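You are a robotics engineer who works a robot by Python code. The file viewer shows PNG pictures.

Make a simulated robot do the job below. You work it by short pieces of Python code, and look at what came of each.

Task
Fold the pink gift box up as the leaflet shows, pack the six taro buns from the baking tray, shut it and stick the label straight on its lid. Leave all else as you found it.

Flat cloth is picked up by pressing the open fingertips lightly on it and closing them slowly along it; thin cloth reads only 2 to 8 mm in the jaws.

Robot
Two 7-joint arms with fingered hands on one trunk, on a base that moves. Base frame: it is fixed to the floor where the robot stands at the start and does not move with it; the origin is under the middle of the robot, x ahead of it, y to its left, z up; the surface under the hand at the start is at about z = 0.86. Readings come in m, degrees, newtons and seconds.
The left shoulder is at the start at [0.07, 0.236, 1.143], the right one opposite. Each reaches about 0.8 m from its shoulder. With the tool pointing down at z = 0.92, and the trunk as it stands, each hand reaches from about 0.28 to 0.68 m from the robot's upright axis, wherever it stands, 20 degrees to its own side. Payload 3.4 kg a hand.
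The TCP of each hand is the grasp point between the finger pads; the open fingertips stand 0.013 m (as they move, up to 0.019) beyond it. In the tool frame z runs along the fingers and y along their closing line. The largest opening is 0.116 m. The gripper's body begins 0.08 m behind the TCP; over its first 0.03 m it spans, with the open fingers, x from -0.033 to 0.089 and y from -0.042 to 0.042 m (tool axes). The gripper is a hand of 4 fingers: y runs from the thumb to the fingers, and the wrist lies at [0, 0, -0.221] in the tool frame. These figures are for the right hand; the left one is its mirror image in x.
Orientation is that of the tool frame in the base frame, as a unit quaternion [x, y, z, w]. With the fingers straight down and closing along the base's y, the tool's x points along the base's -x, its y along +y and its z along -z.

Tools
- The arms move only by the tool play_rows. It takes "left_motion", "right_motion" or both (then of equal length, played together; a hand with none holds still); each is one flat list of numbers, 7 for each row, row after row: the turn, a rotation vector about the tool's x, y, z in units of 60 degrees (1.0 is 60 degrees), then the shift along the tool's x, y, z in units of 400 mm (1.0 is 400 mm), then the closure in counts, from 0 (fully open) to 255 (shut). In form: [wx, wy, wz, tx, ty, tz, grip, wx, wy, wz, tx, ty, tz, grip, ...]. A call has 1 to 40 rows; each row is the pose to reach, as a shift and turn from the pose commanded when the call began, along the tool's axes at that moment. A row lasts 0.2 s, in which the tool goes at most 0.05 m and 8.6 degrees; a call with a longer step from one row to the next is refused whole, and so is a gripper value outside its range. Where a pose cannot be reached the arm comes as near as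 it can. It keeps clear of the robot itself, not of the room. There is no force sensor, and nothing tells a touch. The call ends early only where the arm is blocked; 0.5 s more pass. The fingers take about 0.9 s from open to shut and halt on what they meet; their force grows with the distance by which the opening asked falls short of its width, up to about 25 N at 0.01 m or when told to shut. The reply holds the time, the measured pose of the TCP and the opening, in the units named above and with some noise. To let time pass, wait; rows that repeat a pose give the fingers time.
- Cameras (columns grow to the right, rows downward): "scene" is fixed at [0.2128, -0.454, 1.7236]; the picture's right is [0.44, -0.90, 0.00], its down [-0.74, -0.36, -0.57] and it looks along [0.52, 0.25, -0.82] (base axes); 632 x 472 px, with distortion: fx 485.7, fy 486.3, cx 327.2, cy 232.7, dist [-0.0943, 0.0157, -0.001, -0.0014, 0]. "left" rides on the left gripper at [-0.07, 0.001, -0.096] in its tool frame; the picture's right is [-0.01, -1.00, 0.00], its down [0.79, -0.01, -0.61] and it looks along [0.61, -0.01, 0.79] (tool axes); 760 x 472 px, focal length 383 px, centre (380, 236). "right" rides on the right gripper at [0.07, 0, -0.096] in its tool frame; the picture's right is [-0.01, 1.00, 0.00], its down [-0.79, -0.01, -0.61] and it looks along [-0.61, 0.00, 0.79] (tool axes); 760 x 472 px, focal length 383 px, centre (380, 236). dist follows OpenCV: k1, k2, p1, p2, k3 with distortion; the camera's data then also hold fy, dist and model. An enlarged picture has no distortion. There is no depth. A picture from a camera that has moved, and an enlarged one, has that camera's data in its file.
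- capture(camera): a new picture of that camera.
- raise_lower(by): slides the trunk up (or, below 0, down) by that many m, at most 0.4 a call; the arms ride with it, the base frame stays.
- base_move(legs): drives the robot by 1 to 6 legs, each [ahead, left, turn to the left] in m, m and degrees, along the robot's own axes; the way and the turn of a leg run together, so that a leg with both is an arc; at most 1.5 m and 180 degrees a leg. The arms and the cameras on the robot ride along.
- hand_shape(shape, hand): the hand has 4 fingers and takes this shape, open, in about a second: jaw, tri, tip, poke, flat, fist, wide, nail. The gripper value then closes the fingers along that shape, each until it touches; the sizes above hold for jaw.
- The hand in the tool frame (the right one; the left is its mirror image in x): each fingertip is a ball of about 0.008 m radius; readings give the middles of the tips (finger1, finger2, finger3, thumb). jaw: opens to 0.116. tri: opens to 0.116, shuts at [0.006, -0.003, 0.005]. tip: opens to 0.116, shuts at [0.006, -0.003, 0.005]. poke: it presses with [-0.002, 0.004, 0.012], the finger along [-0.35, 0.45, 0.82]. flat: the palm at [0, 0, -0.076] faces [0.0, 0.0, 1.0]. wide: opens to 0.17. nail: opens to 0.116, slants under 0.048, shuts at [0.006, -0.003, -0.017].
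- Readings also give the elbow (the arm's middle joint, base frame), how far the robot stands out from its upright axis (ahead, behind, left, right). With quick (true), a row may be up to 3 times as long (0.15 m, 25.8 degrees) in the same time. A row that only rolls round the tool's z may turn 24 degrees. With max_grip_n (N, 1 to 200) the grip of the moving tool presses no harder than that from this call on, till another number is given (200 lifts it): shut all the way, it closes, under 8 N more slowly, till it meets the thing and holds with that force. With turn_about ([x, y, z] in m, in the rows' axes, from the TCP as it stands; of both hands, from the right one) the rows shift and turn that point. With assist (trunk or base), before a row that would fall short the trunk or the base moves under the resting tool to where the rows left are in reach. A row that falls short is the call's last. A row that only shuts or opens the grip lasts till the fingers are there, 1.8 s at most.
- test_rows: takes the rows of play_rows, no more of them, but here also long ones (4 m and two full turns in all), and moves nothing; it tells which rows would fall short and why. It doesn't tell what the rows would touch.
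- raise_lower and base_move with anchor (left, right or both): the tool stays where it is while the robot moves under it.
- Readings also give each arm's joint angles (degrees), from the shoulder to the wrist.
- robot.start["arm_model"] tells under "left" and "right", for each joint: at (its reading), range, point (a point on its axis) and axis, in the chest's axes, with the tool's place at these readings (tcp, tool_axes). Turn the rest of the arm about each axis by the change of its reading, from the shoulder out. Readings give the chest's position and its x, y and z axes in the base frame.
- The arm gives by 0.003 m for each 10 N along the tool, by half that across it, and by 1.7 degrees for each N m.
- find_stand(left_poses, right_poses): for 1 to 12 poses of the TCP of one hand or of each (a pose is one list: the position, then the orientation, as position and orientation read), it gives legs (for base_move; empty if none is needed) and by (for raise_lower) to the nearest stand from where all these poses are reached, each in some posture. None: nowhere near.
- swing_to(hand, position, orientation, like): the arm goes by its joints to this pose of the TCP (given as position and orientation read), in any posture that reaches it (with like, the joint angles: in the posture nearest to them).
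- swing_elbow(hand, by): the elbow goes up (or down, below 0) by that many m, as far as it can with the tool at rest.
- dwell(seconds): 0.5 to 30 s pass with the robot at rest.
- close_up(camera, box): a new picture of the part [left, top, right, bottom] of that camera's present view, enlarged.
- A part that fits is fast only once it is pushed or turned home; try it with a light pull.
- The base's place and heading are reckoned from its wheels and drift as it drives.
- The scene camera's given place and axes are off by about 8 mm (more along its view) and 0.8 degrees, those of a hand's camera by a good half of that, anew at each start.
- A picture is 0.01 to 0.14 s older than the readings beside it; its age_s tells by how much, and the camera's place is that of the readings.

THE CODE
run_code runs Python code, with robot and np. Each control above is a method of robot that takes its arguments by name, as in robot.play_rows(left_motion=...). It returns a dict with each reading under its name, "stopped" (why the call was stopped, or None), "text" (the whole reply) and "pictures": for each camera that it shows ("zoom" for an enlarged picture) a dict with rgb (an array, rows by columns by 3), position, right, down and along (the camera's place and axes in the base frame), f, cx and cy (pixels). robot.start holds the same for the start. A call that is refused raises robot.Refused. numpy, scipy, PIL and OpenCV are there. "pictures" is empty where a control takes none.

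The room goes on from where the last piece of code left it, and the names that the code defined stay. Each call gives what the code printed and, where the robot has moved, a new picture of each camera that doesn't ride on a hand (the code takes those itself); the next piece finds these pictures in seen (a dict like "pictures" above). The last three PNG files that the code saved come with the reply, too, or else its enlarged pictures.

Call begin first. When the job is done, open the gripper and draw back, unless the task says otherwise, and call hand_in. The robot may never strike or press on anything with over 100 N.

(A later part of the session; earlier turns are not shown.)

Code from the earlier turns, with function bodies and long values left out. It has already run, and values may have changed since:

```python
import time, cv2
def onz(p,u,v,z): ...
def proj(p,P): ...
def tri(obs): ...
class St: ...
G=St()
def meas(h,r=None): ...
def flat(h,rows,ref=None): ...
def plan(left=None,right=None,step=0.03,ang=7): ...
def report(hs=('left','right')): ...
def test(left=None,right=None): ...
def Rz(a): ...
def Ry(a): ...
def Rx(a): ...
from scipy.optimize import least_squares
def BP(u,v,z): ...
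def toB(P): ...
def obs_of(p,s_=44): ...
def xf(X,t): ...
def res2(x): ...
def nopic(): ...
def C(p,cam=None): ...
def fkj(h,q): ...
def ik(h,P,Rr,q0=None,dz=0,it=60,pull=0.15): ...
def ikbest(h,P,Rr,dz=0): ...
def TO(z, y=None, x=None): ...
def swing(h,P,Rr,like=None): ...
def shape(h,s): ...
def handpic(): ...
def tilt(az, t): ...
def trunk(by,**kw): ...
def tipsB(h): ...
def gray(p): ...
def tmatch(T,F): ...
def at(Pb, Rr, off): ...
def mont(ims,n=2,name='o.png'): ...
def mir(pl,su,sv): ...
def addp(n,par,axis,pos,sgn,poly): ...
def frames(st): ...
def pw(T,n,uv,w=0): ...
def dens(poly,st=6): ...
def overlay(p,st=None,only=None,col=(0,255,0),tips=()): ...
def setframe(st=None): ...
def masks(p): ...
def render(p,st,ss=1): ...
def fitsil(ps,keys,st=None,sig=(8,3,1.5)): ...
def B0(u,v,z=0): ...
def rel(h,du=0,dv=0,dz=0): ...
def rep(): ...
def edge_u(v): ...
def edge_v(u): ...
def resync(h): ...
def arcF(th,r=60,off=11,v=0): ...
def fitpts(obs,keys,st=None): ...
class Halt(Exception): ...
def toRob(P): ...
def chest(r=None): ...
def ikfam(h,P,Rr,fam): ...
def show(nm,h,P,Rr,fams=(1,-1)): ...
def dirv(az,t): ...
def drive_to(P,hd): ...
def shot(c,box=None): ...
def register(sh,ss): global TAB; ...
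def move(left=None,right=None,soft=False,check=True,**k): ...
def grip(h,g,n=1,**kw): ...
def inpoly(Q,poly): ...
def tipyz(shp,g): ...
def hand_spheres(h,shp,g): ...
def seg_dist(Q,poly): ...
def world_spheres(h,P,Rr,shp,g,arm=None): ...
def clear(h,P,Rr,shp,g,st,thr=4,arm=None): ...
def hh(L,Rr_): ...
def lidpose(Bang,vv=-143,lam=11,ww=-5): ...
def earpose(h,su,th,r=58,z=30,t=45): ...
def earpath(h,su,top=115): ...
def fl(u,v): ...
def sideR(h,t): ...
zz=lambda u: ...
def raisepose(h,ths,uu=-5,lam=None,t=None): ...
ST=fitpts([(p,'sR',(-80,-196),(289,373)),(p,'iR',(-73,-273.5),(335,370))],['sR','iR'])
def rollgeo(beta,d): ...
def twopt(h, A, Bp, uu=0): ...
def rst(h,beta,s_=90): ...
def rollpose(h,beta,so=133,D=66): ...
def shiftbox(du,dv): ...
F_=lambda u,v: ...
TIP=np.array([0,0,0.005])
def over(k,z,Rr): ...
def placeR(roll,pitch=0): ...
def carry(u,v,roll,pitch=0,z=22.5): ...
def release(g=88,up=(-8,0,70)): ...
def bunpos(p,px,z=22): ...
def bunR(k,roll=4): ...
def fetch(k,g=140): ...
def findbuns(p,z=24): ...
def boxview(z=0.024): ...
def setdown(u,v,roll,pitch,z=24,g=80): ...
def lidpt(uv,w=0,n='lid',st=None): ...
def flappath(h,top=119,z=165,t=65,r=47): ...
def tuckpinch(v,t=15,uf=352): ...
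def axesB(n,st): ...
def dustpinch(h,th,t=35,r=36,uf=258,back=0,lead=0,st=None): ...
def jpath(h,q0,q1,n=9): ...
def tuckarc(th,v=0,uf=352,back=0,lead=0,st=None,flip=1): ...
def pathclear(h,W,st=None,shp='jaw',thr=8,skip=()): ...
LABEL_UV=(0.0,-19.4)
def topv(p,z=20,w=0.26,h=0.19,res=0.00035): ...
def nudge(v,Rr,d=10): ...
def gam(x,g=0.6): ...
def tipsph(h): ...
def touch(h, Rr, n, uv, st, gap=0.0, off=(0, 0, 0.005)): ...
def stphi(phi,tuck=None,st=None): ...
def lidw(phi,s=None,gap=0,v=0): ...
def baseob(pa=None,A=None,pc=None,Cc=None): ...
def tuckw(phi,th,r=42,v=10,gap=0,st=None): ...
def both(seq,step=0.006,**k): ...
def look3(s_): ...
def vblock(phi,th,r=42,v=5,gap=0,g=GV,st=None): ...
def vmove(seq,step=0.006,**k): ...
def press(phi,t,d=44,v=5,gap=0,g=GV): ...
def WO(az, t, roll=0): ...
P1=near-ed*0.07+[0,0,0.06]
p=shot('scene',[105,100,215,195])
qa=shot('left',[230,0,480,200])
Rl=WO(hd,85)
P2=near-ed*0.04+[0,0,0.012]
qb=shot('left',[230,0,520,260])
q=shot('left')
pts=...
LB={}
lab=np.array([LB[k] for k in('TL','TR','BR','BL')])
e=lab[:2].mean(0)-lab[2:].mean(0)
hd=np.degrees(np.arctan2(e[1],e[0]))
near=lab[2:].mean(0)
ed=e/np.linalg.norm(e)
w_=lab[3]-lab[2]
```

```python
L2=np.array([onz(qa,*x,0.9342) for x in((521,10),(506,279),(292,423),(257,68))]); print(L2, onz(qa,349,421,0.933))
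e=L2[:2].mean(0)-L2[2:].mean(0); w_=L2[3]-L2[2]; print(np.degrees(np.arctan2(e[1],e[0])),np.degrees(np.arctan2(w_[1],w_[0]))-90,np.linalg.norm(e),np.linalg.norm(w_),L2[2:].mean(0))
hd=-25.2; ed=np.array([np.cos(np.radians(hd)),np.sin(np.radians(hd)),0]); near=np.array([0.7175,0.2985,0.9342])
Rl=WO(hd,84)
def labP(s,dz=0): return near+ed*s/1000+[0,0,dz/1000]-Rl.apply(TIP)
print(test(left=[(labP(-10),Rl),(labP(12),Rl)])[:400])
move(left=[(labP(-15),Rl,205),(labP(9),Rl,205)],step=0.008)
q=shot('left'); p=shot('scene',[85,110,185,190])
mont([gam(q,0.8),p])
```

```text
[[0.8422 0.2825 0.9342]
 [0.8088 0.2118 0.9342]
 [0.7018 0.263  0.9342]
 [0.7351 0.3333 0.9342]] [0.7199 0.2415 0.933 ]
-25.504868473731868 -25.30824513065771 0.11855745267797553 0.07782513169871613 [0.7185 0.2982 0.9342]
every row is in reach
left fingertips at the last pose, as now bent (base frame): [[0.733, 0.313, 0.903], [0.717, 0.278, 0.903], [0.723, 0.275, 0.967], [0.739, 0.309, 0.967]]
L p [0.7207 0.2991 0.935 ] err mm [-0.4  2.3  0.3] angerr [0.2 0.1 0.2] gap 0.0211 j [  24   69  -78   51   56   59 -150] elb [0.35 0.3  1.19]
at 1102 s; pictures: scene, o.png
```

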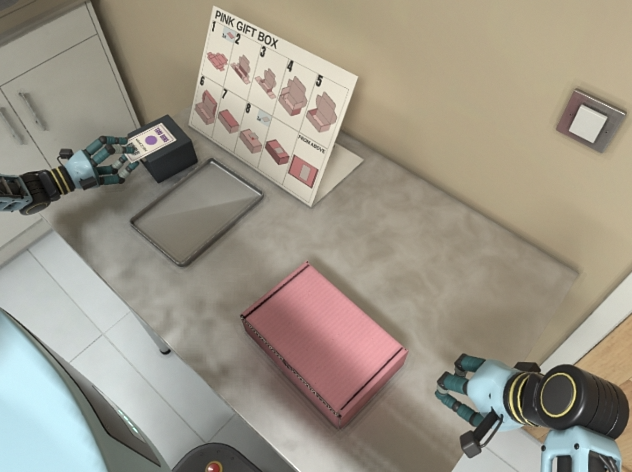

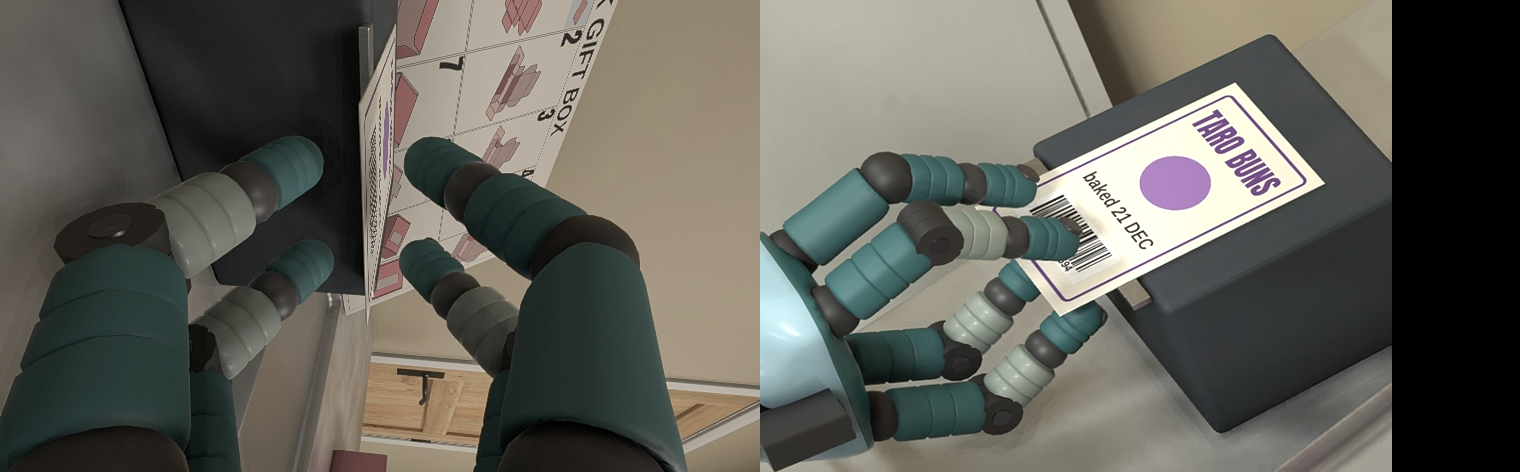

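```python
Pp=labP(12.5)+[-0.0005,-0.001,0]
move(left=[(Pp,Rl,205)],step=0.004,quiet=True)
grip('left',240); grip('left',255,2); report(['left'])
q0=shot('left'); p0=shot('scene',[85,100,205,195])
move(left=[(Pp-ed*0.006+[0,0,0.008],Rl,255)],step=0.003)
q=shot('left'); p=shot('scene',[85,100,205,195])
mont([gam(q0,0.8),p0,gam(q,0.8),p])
```

```text
L p [0.7253 0.294  0.9351] err mm [ 1.5 -0.3  0.4] angerr [ 0.2 -0.1  0. ] gap 0.0 j [  25   69  -78   51   56   58 -150] elb [0.34 0.3  1.19]
L p [0.7181 0.2967 0.9437] err mm [-0.3 -0.1  1. ] angerr [0.2 0.1 0.2] gap 0.0 j [  24   72  -78   55   57   58 -151] elb [0.34 0.3  1.2 ]
at 1107 s; pictures: scene, o.png
```

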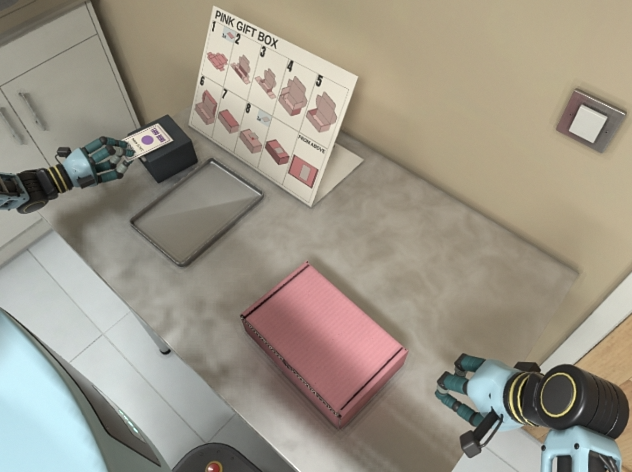

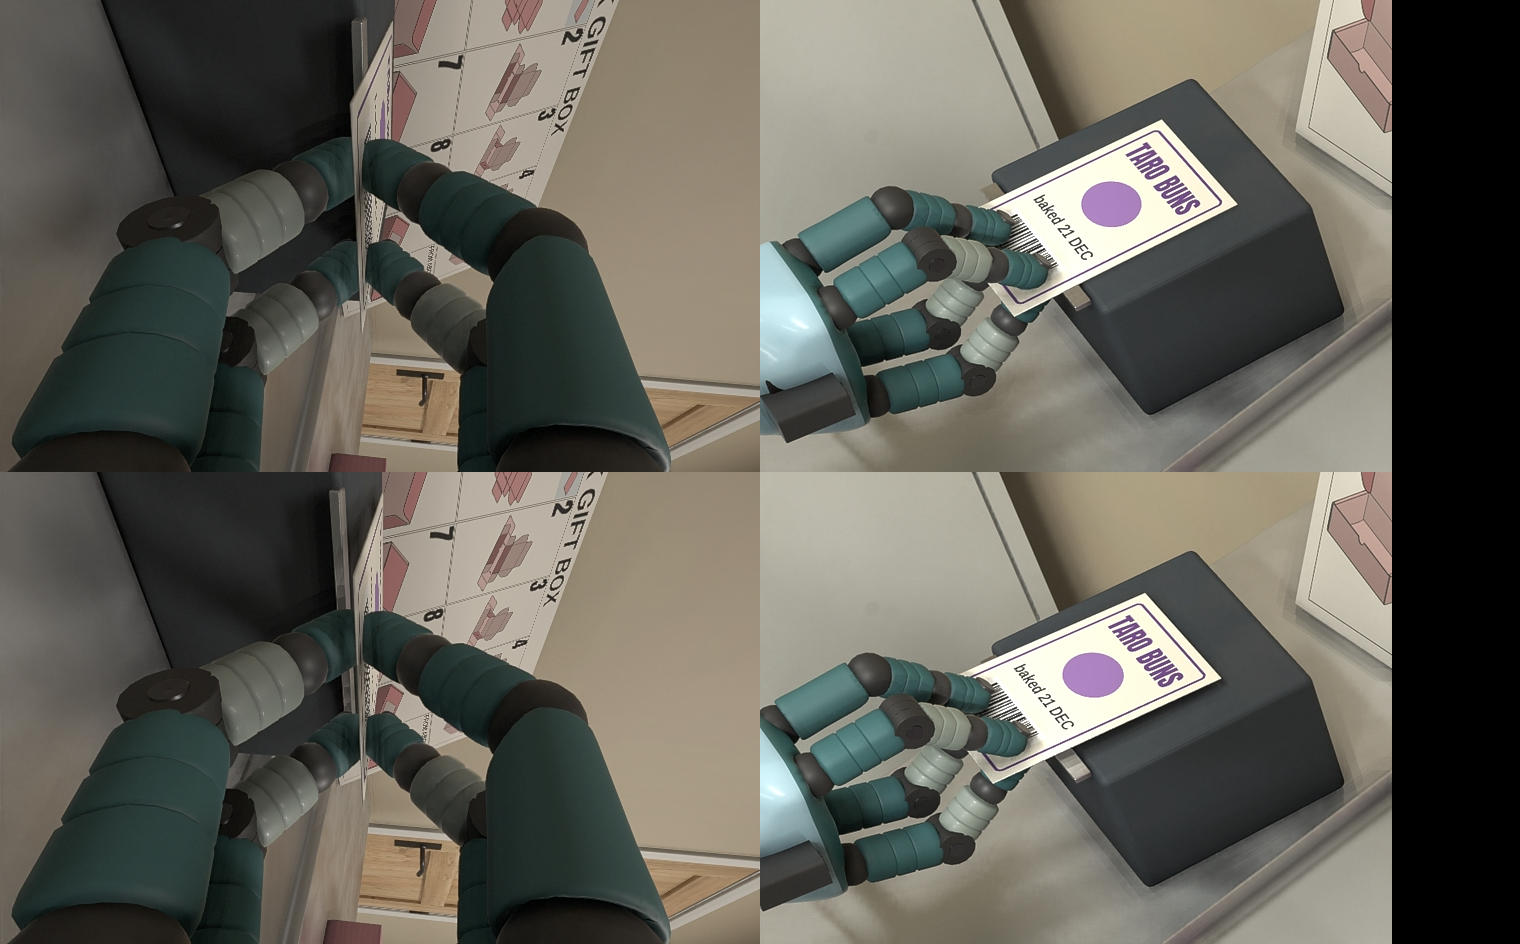

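```python
move(left=[(Pp-ed*0.02+[0,0,0.03],Rl,255),(Pp-ed*0.07+[0,0,0.09],Rl,255)],step=0.012)
q=shot('left',[250,0,520,340]); p=shot('scene',[50,90,190,200])
mont([gam(q,0.8),p])
```

```text
L p [0.6598 0.3242 1.0247] err mm [-0.7  0.1 -0. ] angerr [-0.1 -0.  -0.1] gap 0.0 j [  17   94  -79   79   65   62 -155] elb [0.3  0.34 1.3 ]
at 1109 s; pictures: scene, o.png
```

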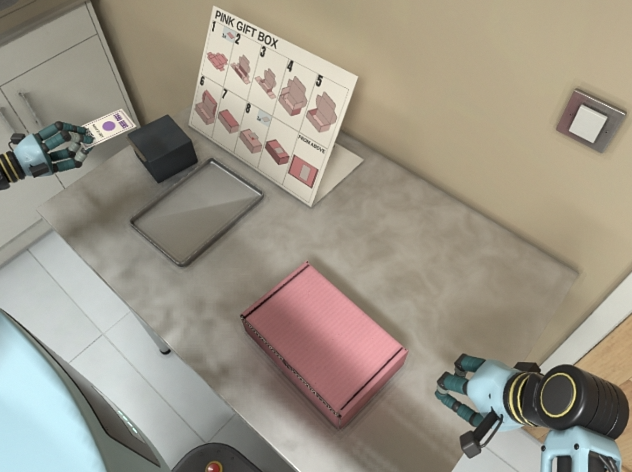

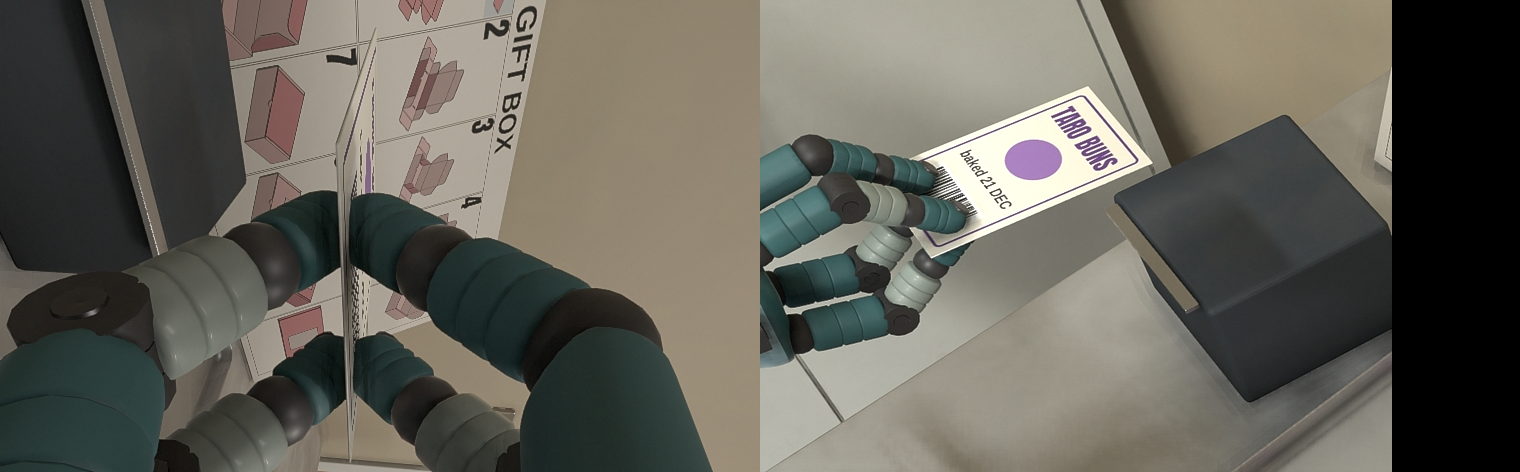

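```python
za=shot('scene',[228,295,284,337]); zb=shot('scene',[282,248,338,290]); zc=shot('scene',[366,328,422,370]); zd=shot('scene',[312,392,368,434])
mont([za,zb,zc,zd])
```

```text
at 1109 s; pictures: o.png
```

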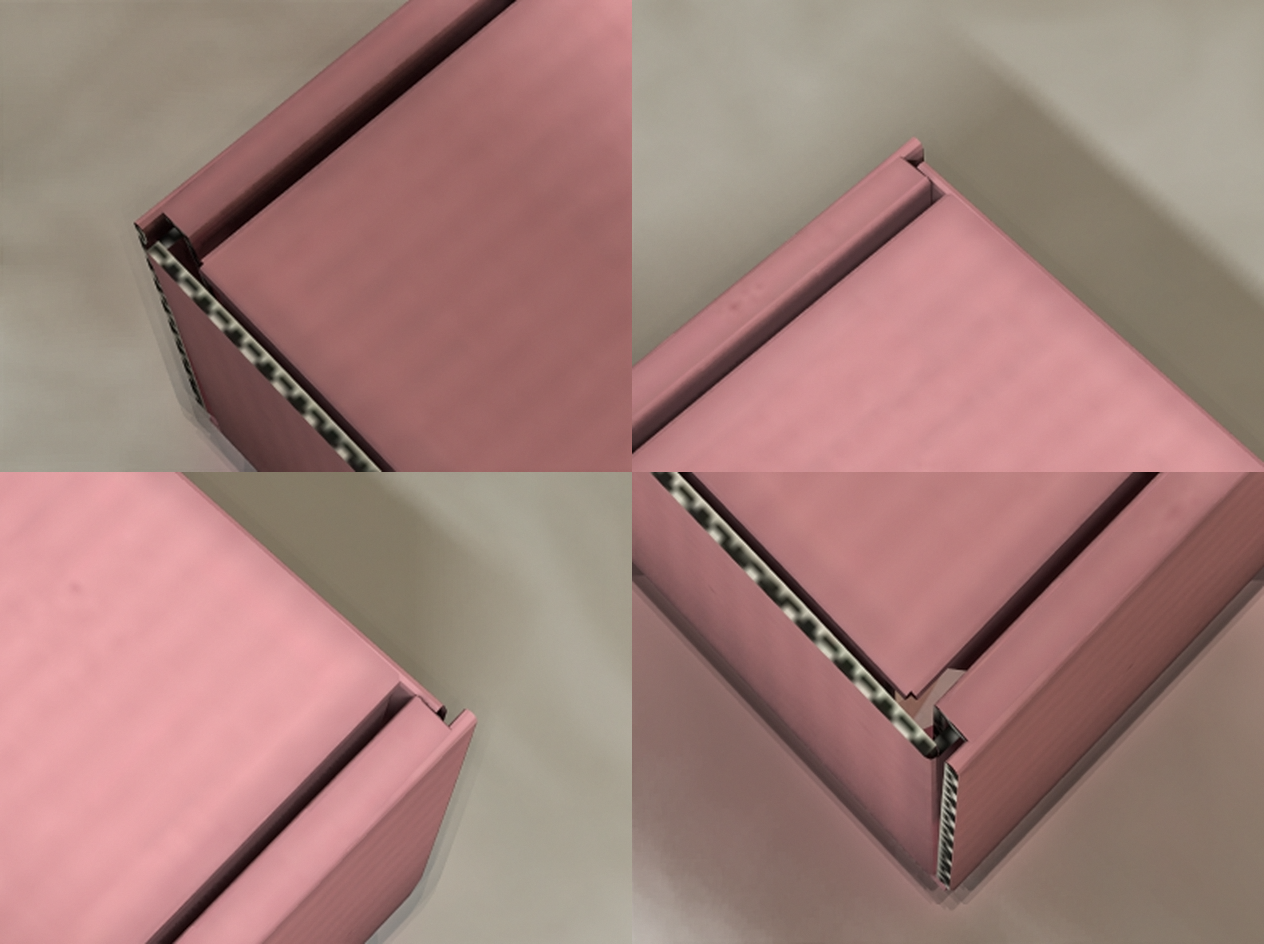

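```python
ZL=74.5
def lidframe(cs):
    Q=np.array([onz(*c,G.zt+ZL/1000) for c in cs]); B_=np.array([toB(x) for x in Q]); print(np.round(B_[:,:2],1))
    ev=(Q[0]+Q[1])-(Q[2]+Q[3]); eu=(Q[1]+Q[2])-(Q[0]+Q[3]); a1=np.degrees(np.arctan2(ev[1],ev[0]))-90; a2=np.degrees(np.arctan2(eu[1],eu[0])); print(Q.mean(0),a1,a2,np.linalg.norm(ev)/2,np.linalg.norm(eu)/2); return Q.mean(0),(2*a1+a2)/3
c_,a_=lidframe([(za,200,264),(zb,318,192),(zc,402,208),(zd,280,223)])
outer=np.array([toB(onz(*c,G.zt+0.0745)) for c in[(za,134,222),(zb,284,138),(zc,476,243),(zd,325,300)]]); print(np.round(outer[:,:2],1),outer.mean(0))
```

```text
[[ -79.1  110.6]
 [  75.1  110.6]
 [  73.9 -113.2]
 [ -79.8 -112.4]]
[ 0.5261 -0.2878  0.9345] -19.52977244181899 -19.443902015191078 0.22338754045045645 0.15393556717542692
[[ -81.9  123.4]
 [  78.3  122.2]
 [  77.6 -124.6]
 [ -82.7 -124.3]] [-2.1851 -0.8421 74.5   ]
at 1109 s; pictures: none, as the robot has not moved
```

```python
shiftbox(-2.2,-0.85); ST['a']=-19.5; ST['B']=91; ST['lid']=89; setframe()
LAB=dict(L=101.0,dv=-0.9,yaw=0.0,du=0.0)
def labpose(a,beta,h,g=255):
    Rr=TO(tilt(LAB['yaw'],90-a),x=[np.sin(np.radians(LAB['yaw'])),-np.cos(np.radians(LAB['yaw'])),0]); b=np.radians(beta)
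    return at((57+LAB['du']-LAB['L']*np.cos(b),LABEL_UV[1]+LAB['dv'],ZL+h+LAB['L']*np.sin(b)),Rr,TIP),Rr,g
Ph,Rh,_=labpose(35,31.5,20)
W=[(np.array([0.60,0.15,1.06]),WO(-22,62),255),(np.array([0.53,-0.10,1.06]),WO(-20,55),255),labpose(35,31.5,45),(Ph,Rh,255)]
print(test(left=[w[:2] for w in W]+[labpose(35,12.5,0)[:2]])[:300])
for a,b in[(35,12.5),(38,11.5),(41,10.5)]: print(a,b,clear('left',*labpose(a,b,0)[:2],'jaw',255,ST,thr=6),clear('left',*labpose(a,b,0)[:2],'jaw',238,ST,thr=3))
move(left=W,step=0.02)
p=shot('scene',[225,250,425,445]); q=shot('left')
mont([p,gam(q,0.8)])
```

```text
left hand would fall short: row 2, 3, 4, 5 (row 2: joint 4 at its end (1 is at the shoulder); short by 0.21 m and 6.0 degrees; another posture of the arm reaches the last pose; with assist the robot looks for a place from which the rows are in reach)
left fingertips at the last pose, as now bent (ba
35 12.5 {'F:dist+x': 4, 'F:knuckle+x': 6, 'lid:dist+x': 5, 'lid:dist+o': 5, 'tuck:dist+x': 5, 'tuck:dist+o': 5} {'F:dist+x': 1, 'lid:dist+x': 1, 'lid:dist+o': 1, 'tuck:dist+o': 1, 'tuck:dist+x': 1}
38 11.5 {'F:dist+x': 5, 'lid:dist+x': 5, 'lid:dist+o': 5, 'tuck:dist+o': 5, 'tuck:dist+x': 5} {'F:dist+x': 2, 'lid:dist+x': 1, 'lid:dist+o': 1, 'lid:tip+o': 2, 'tuck:dist+x': 1, 'tuck:dist+o': 1}
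41 10.5 {'F:dist+x': 5, 'lid:dist+x': 5, 'lid:dist+o': 5, 'tuck:dist+x': 6, 'tuck:dist+o': 6} {'F:dist+x': 2, 'lid:tip+x': 1, 'lid:tip+o': 1, 'lid:dist+o': 1, 'tuck:dist+o': 1, 'tuck:dist+x': 1}
left hand would fall short: row 13, 14, 15, 16, 17, 18, 19, 20, 21, 22, 23, 24, 25, 26, 27, 28, 29, 30, 31, 32, 33, 34, 35, 36 (row 13: joint 4 at its end (1 is at the shoulder); short by 0.011 m and 0.0 degrees; another posture of the arm reaches the last pose; with assist the robot looks for a place from which the rows are in reach)
left fingertips at the last pose, as now bent (base frame): [[0.495, -0.278, 1.004], [0.483, -0.313, 1.004], [0.488, -0.315, 1.012], [0.5, -0.28, 1.012]]
Traceback (most recent call last):
  File "code210", line 11, in <module>
    move(left=W,step=0.02)
    ~~~~^^^^^^^^^^^^^^^^^^
  File "code54", line 8, in move
    if 'fall short' in t: print(t[:500]); raise Halt('would fall short')
                                          ^^^^^^^^^^^^^^^^^^^^^^^^^^^^^^
Halt: would fall short
at 1109 s; pictures: scene
```

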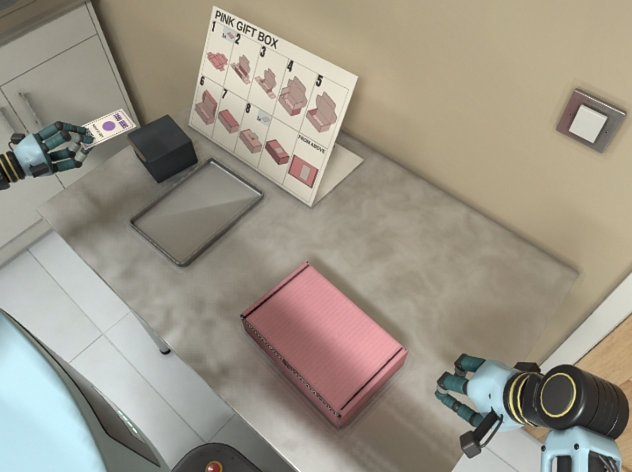

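```python
trunk(0.11)
W=[(np.array([0.65,0.15,1.07]),WO(-22,62),255),(np.array([0.60,-0.10,1.05]),WO(-20,55),255),labpose(35,31.5,45),(Ph,Rh,255)]
t=test(left=[w[:2] for w in W]+[labpose(35,12.5,0)[:2]]); print(t[:300])
move(left=W,step=0.02)
p=shot('scene',[225,250,425,445]); q=shot('left')
mont([p,gam(q,0.8)])
```

```text
L p [0.6614 0.3248 1.1342] err mm [ 0.9  0.7 -0.5] angerr [-0.  -0.1 -0.2] gap 0.0 j [  18   94  -80   78   65   62 -155] elb [0.3  0.34 1.41]
R p [ 0.4922 -0.515   1.1382] err mm [ 1.7  2.8 -1.8] angerr [ 0.2 -0.  -0.3] gap 0.0001 j [ 12  70 -15 108  97 -78 -61] elb [ 0.15 -0.65  1.32]
chest [-417.9349   -0.4265  550.9   ]
left hand would fall short: row 1, 2, 3, 4, 5 (row 1: joint 1, 7 at its end (1 is at the shoulder); short by 0.05 m and 5.0 degrees; another posture of the arm reaches the last pose; with assist the robot looks for a place from which the rows are in reach)
left fingertips at the last pose, as now be
left hand would fall short: row 8, 9, 10, 11, 12, 13, 14, 15, 16, 17, 18, 19, 20, 21, 22, 23, 24, 25, 26, 27, 28, 29, 30, 31, 32, 33, 34, 35, 36, 37 (row 8: joint 3, 7 at its end (1 is at the shoulder); short by 0.02 m and 2.0 degrees; another posture of the arm reaches the last pose; with assist the robot looks for a place from which the rows are in reach)
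left fingertips at the last pose, as now bent (base frame): [[0.495, -0.277, 1.003], [0.481, -0.313, 1.003], [0.488, -0.315, 1.011], [0.499,
Traceback (most recent call last):
  File "code211", line 5, in <module>
    move(left=W,step=0.02)
    ~~~~^^^^^^^^^^^^^^^^^^
  File "code54", line 8, in move
    if 'fall short' in t: print(t[:500]); raise Halt('would fall short')
                                          ^^^^^^^^^^^^^^^^^^^^^^^^^^^^^^
Halt: would fall short
at 1111 s; pictures: scene
```

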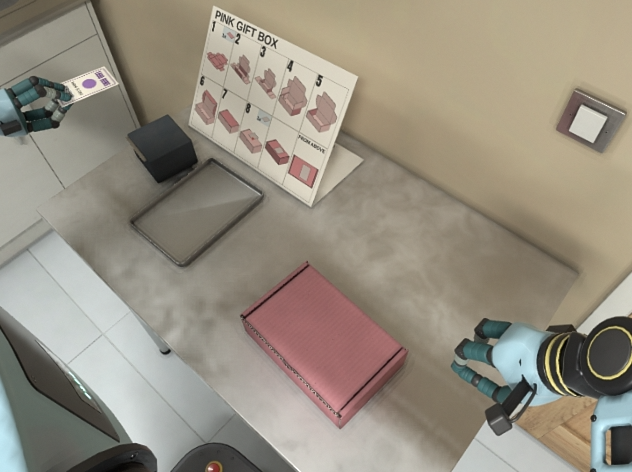

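```python
def dense_test(h,W):
    rows=plan(**{h:W},step=0.02,ang=7)[h]; idx=np.unique(np.round(np.linspace(0,len(rows)-1,min(len(rows),40))).astype(int))
    return robot.test_rows(**{h+'_motion':flat(h,[rows[i] for i in idx])})['text'][:160]
for t1,t2 in[(35,35),(45,40),(25,30)]:
    W=[(np.array([0.65,0.30,1.09]),WO(-22,t1),255),(np.array([0.61,0.05,1.08]),WO(-20,t2),255),(np.array([0.55,-0.18,1.08]),WO(-20,45),255),labpose(35,31.5,45),(Ph,Rh,255)]
    print(t1,t2,dense_test('left',W+[labpose(35,12.5,0)]))
```

```text
35 35 every row is in reach
left fingertips at the last pose, as now bent (base frame): [[0.483, -0.273, 0.952], [0.47, -0.309, 0.953], [0.476, -0.311, 0.96], [0.488,
45 40 every row is in reach
left fingertips at the last pose, as now bent (base frame): [[0.483, -0.273, 0.952], [0.47, -0.309, 0.953], [0.476, -0.311, 0.96], [0.488,
25 30 left hand would fall short: row 26, 27, 28, 29, 30, 31, 32, 33, 34, 35, 36, 37, 38, 39, 40 (row 26: joint 1, 2 at its end (1 is at the shoulder); short by 0.02
at 1111 s; pictures: scene
```

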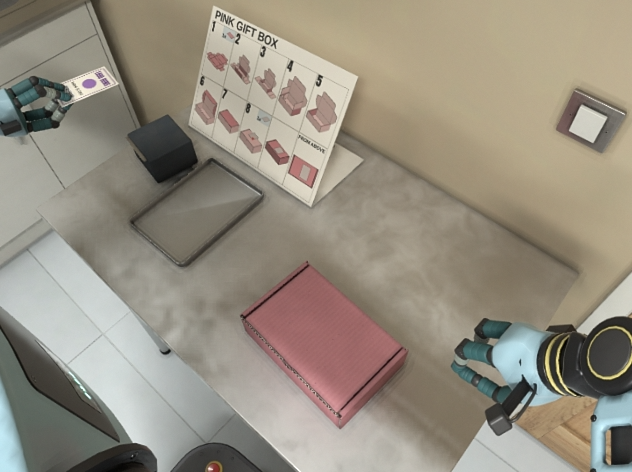

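```python
W=[(np.array([0.65,0.30,1.09]),WO(-22,40),255),(np.array([0.61,0.05,1.08]),WO(-20,38),255)]
move(left=W,step=0.02)
W=[(np.array([0.55,-0.18,1.08]),WO(-20,45),255),labpose(35,31.5,45),(Ph,Rh,255)]
move(left=W,step=0.02)
p=shot('scene',[225,250,425,445]); q=shot('left')
mont([p,gam(q,0.8)])
```

```text
L p [0.6127 0.0501 1.0808] err mm [2.7 0.1 0.8] angerr [ 0.  -0.1 -0.1] gap 0.0 j [   4   85  -37  133   28  -45 -120] elb [0.32 0.33 1.37]
L p [ 0.4889 -0.2959  1.0092] err mm [ 0.6 -0.2 -0.9] angerr [ 0.2  0.3 -0.1] gap 0.0 j [  13    9  -79  100  -38  -77 -104] elb [0.31 0.07 1.14]
at 1121 s; pictures: scene, o.png
```

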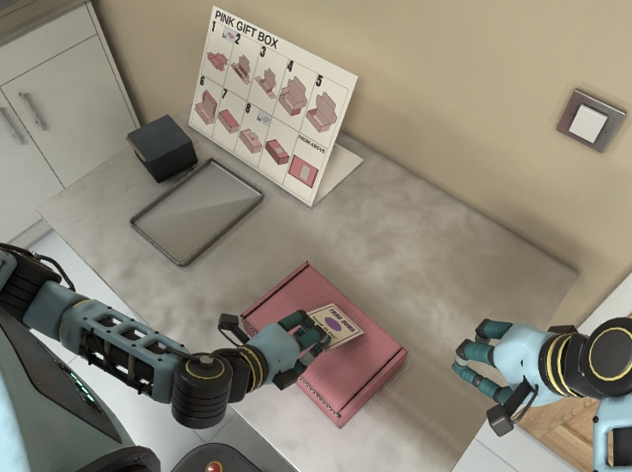

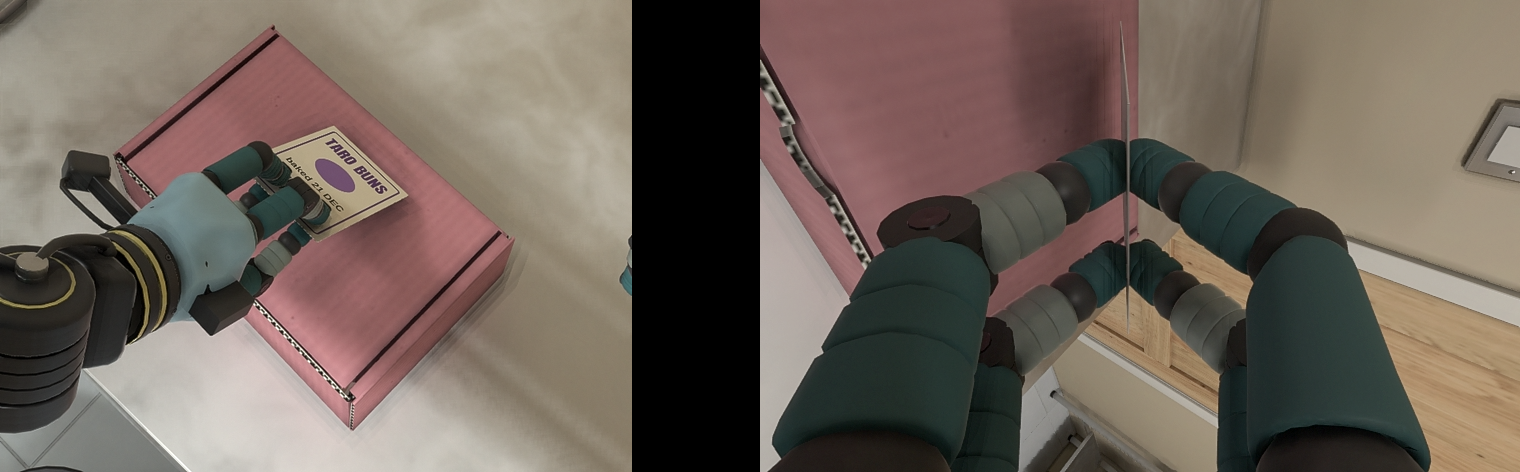

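```python
Rpr=TO(tilt(120,8),x=[0,-1,0])
Wr=[(BP(60,-160,230),TO(tilt(90,20),x=[-0.6,-0.8,0]),200),(BP(70,-45,160),Rpr,130)]
print([hh((*G.cmd['left'],'jaw',255),w[:2]+('jaw',w[2])) for w in Wr]); move(right=Wr,step=0.02)
r=shot('right'); z=shot('scene',[290,290,380,360])
mont([r,z])
```

```text
[(119, 'knuckle-x', 'dist+o'), (38, 'knuckle-x', 'knuckle+o')]
R p [ 0.5765 -0.3527  1.0195] err mm [-0.9  0.7 -0.5] angerr [-0.2  0.  -0. ] gap 0.0562 j [  44   28  -57   86   57  -90 -126] elb [ 0.32 -0.53  1.24]
at 1125 s; pictures: scene, o.png
```

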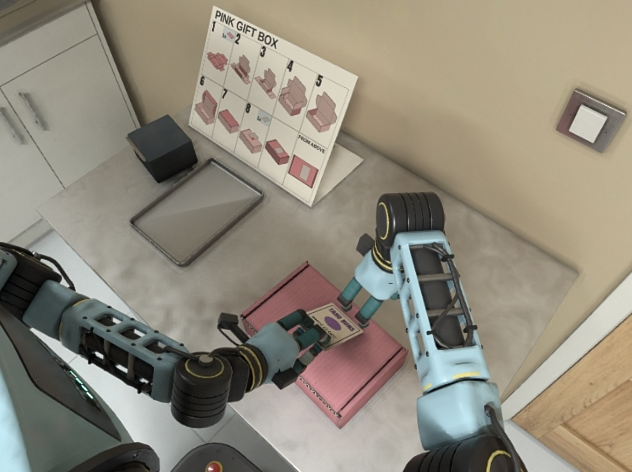

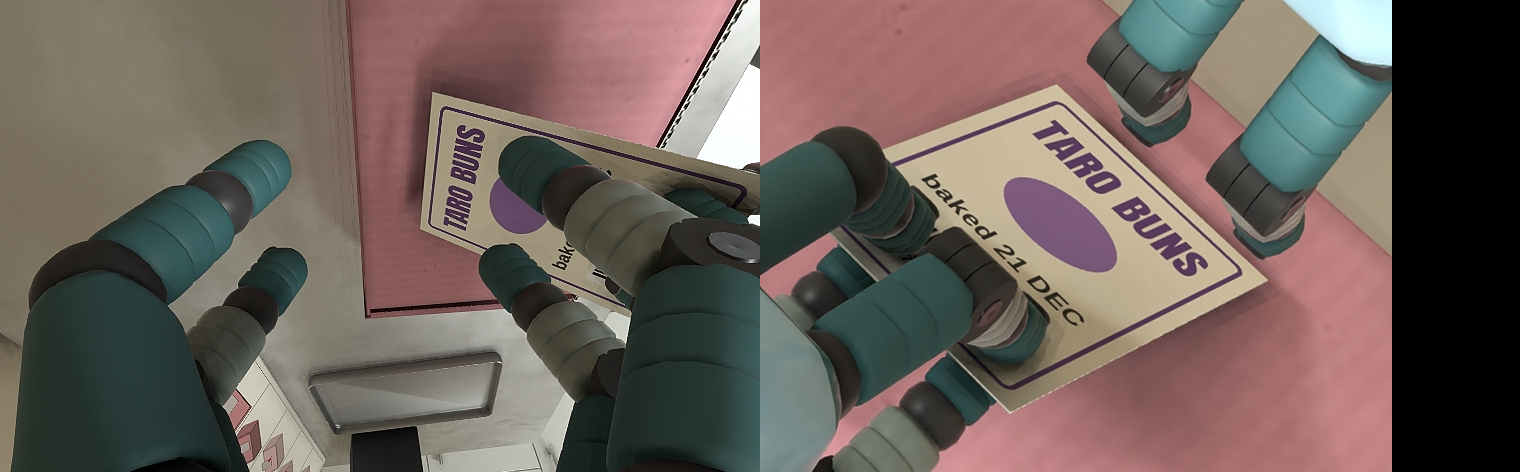

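```python
LW,LL=76.0,114.0
def labcorners(x):
    u,v,h,beta,yaw,roll=x; M=(Rz(yaw)*Ry(beta)*Rx(roll)); c={'TL':(0,LW/2,0),'TR':(0,-LW/2,0),'BR':(-LL,-LW/2,0),'BL':(-LL,LW/2,0)}
    return {k:BP(*(np.array([u,v,ZL+h])+M.apply(p_))) for k,p_ in c.items()}
def fitlab(obs,x0=(57,-19,15,35,0,0),fix={}):
    def f(x):
        c=labcorners(x); o=[]
        for p_,k,px in obs:
            if isinstance(k,str): o+=list((proj(p_,c[k][None])[0]-px)/p_['f']*np.linalg.norm(c[k]-p_['position'])*1000)
            else:
                a,b=proj(p_,np.array([c[k[0]],c[k[1]]])); d=(b-a)/np.linalg.norm(b-a); e=np.array(px)-a; o.append((d[0]*e[1]-d[1]*e[0])/p_['f']*np.linalg.norm(c[k[0]]-p_['position'])*1000)
        return np.r_[o,[(x[i]-val)*w for i,(val,w) in fix.items()]]
    s_=least_squares(f,x0); print(dict(zip('u v h beta yaw roll'.split(),np.round(s_.x,1))),np.round(s_.fun,1)); return s_.x
x=fitlab([(z,'TL',(297,84)),(z,'TR',(508,280)),(z,'BR',(249,413)),(z,('TL','BL'),(130,150)),(r,'TR',(432,92)),(r,'TL',(420,229)),(r,('TR','BR'),(700,159))])
x=fitlab([(z,'TL',(297,84)),(z,'TR',(508,280)),(z,'BR',(249,413)),(z,('TL','BL'),(130,150))],fix={2:(14,1),5:(0,2)})
print('lid back-left corner in right cam',toB(onz(r,371,310,G.zt+ZL/1000)),'hinge edge',toB(onz(r,348,5,G.zt+ZL/1000)),toB(onz(r,365,310,G.zt+ZL/1000)),'front wall',toB(onz(r,738,10,G.zt+0.0735)),toB(onz(r,664,140,G.zt+0.0735)))
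P,Rr=meas('left'); print(toB(P+Rr.apply(TIP)))
```

```text
{'u': np.float64(46.3), 'v': np.float64(-14.8), 'h': np.float64(12.5), 'beta': np.float64(38.1), 'yaw': np.float64(0.0), 'roll': np.float64(0.5)} [-0.1  0.6  0.5  0.8  0.6  1.2 -0.1 -0.2  0.5 -0.3  0.5 -1.1]
{'u': np.float64(46.1), 'v': np.float64(-14.7), 'h': np.float64(13.9), 'beta': np.float64(38.0), 'yaw': np.float64(-0.2), 'roll': np.float64(-0.0)} [-0.3  0.1  0.5  0.1  0.1  0.4 -0.7 -0.1 -0.1]
lid back-left corner in right cam [ 74.4313 112.1718  74.5   ] hinge edge [ 78.3155 -82.7497  74.5   ] [ 78.7865 111.6679  74.5   ] front wall [-81.0997 -76.7025  73.5   ] [-80.6081 -17.2674  73.5   ]
[-29.7118 -18.4273 148.1093]
at 1125 s; pictures: none, as the robot has not moved
```

```python
LAB.update(du=4.3,dv=-5.5)
move(right=[(BP(85,-45,160),Rpr,130)],quiet=True)
move(left=[labpose(35,38,8),labpose(35,38,1.5)],step=0.004)
r=shot('right'); z=shot('scene',[300,290,390,360])
def labover(p_,x,col=(0,255,0)):
    c=labcorners(x); im=np.ascontiguousarray(np.asarray(p_['rgb'] if isinstance(p_,dict) else p_).astype(np.uint8)); q_=proj(p_,np.array([c[k] for k in('TL','TR','BR','BL')]))
    cv2.polylines(im,[(q_*16).astype(np.int32)],True,col,1,cv2.LINE_AA,4); return im
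TARGET=(57,-19.4,0.3,0,0,0)
mont([labover(r,TARGET),labover(z,TARGET)])
```

```text
L p [ 0.4975 -0.3031  1.0014] err mm [0.5 0.5 0.4] angerr [ 0.2  0.3 -0.1] gap 0.0 j [  14    8  -79   97  -38  -75 -103] elb [0.32 0.06 1.15]
at 1127 s; pictures: scene, o.png
```

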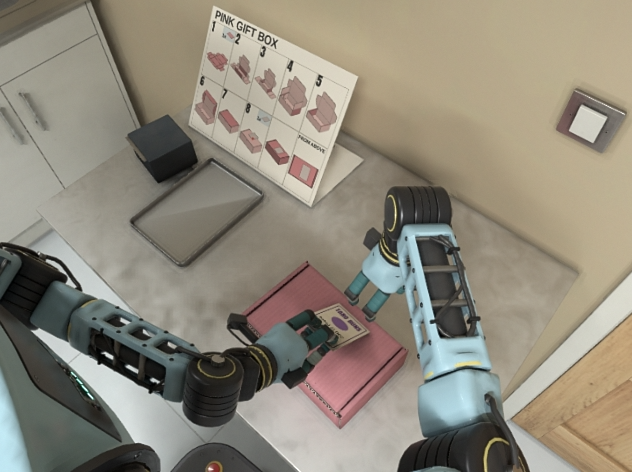

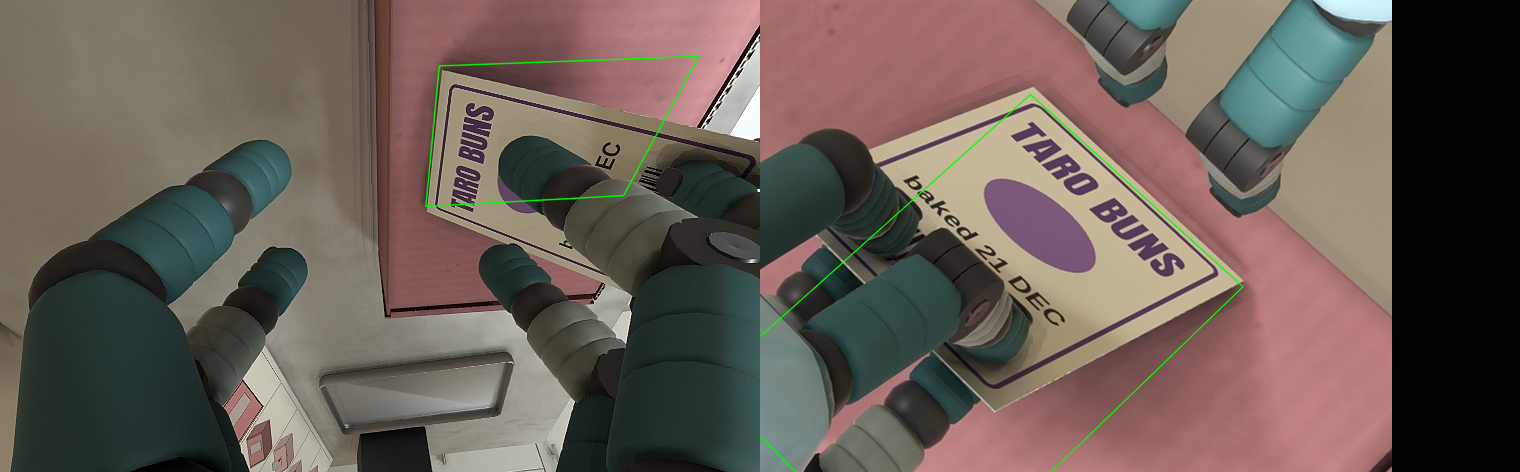

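```python
move(left=[labpose(35,38,-2.0),labpose(35,34,-2.0),labpose(35,30,-2.0),labpose(35,26,-2)],step=0.003,quiet=True)
r0=shot('right'); z0=shot('scene',[290,290,390,368])
move(left=[labpose(35,22,-2),labpose(35,18,-2),labpose(35,14.5,-2)],step=0.003)
r=shot('right'); z=shot('scene',[290,290,390,368]); q=shot('left')
mont([labover(r0,TARGET),labover(z0,TARGET),labover(r,TARGET),labover(z,TARGET),gam(q,0.8)])
```

```text
L p [ 0.4802 -0.296   0.9604] err mm [ 0.4  1.5 -0.3] angerr [-0.  -0.   0.1] gap 0.0 j [ 12   8 -81  90 -42 -72 -96] elb [0.3  0.07 1.14]
at 1132 s; pictures: scene, o.png
```

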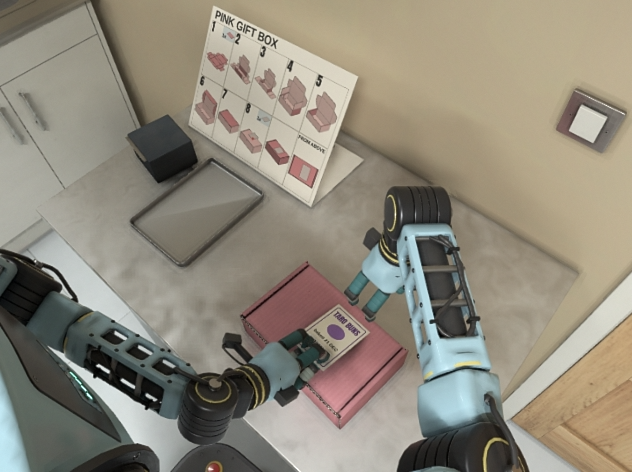

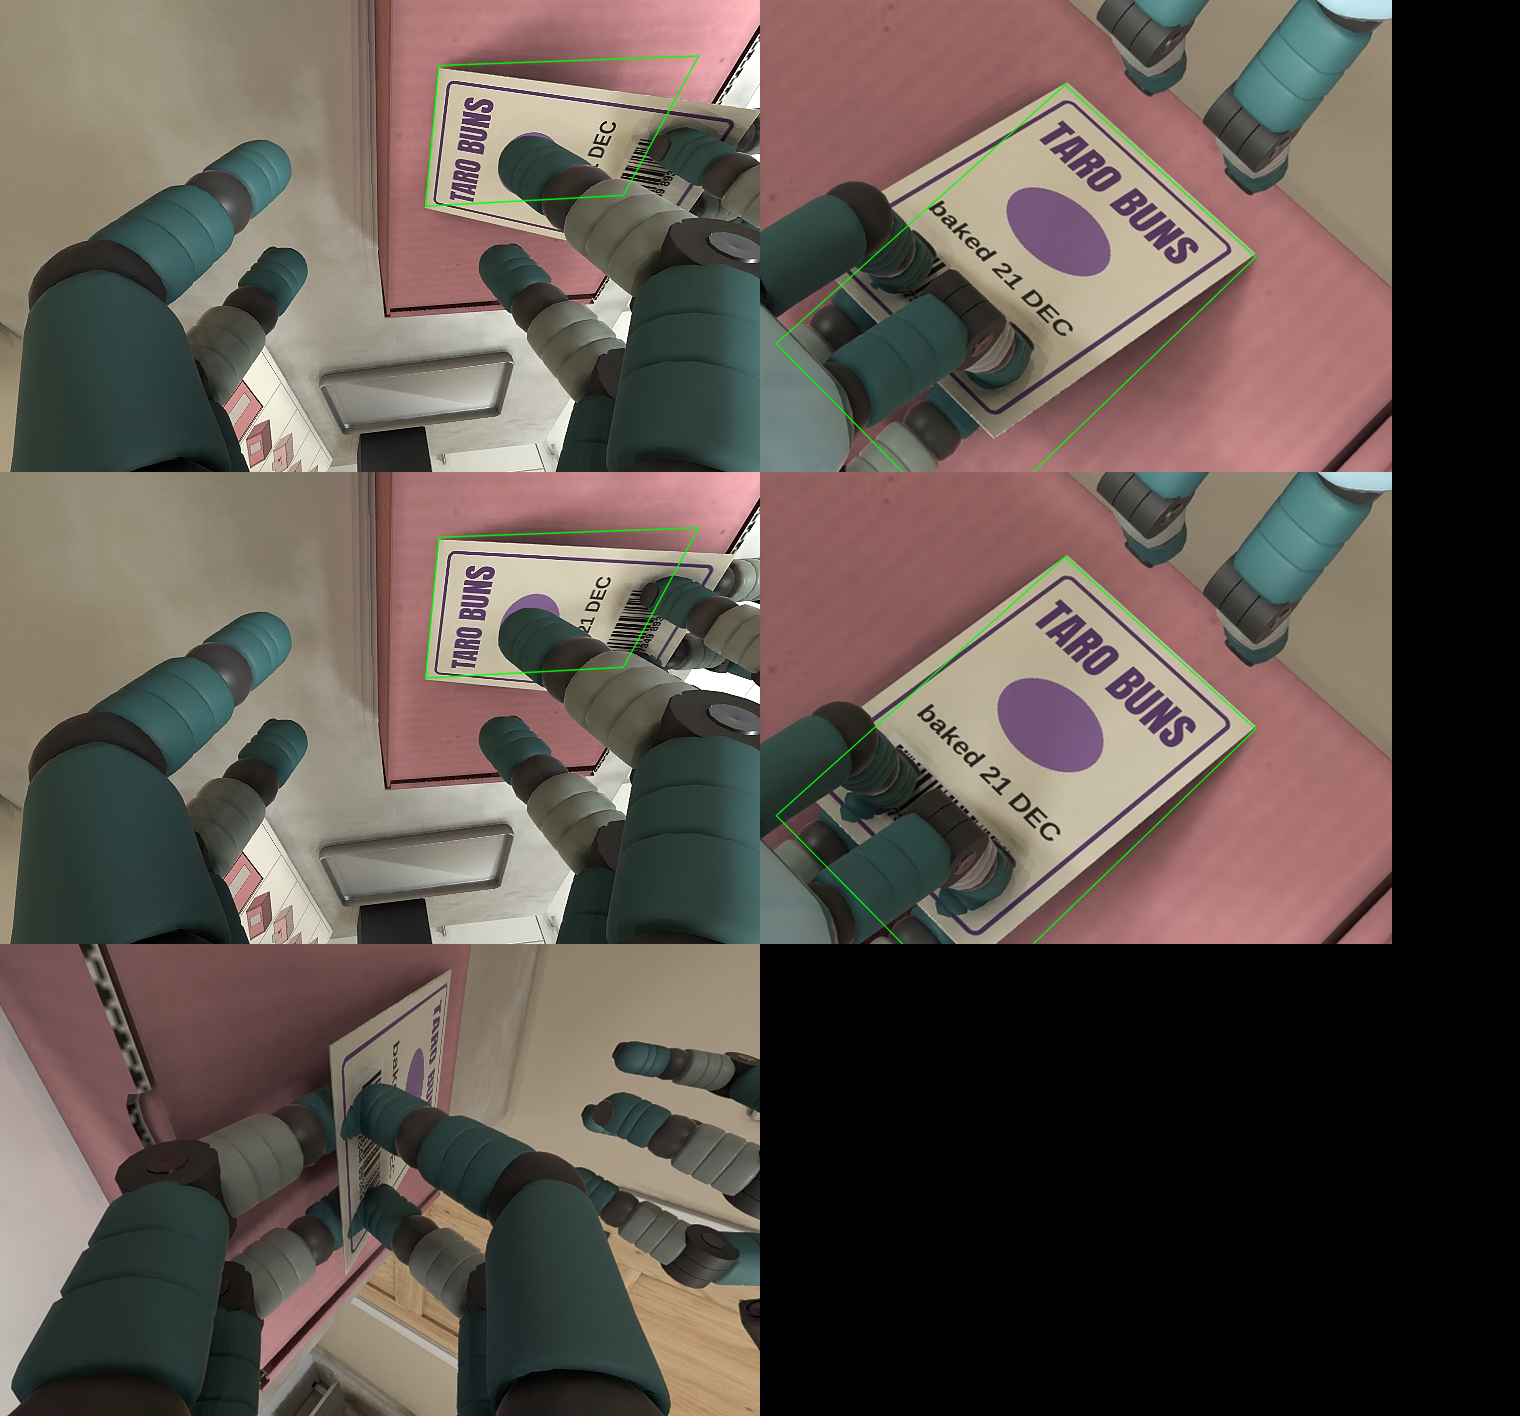

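```python
Rp0=TO([0,0,-1],x=[0,-1,0])
move(right=[(BP(55,-22,140),Rp0,255)],step=0.015,quiet=True); grip('right',255,2)
print(hh((*G.cmd['left'],'jaw',255),(BP(49,-19.4,90),Rp0,'jaw',255)))
move(right=[(BP(49,-19.4,98),Rp0,255)],step=0.008); print(np.round(tipsB('right'),1))
r=shot('right'); z=shot('scene',[290,290,390,368]); q=shot('left'); qz=shot('left',[300,0,560,170])
mont([r,z,gam(q,0.8),gam(qz,0.8)])
```

```text
(33, 'dist-o', 'knuckle+o')
R p [ 0.5665 -0.3207  0.956 ] err mm [ 0.4  1.6 -2. ] angerr [ 0.   0.2 -0. ] gap 0.0 j [  42   20  -66   80   46  -85 -120] elb [ 0.32 -0.5   1.22]
[[ 43.6 -36.9  91.1]
 [ 45.3   1.1  91.7]
 [ 54.9   1.1  91.7]
 [ 52.9 -35.3  92.2]]
at 1136 s; pictures: scene, o.png
```

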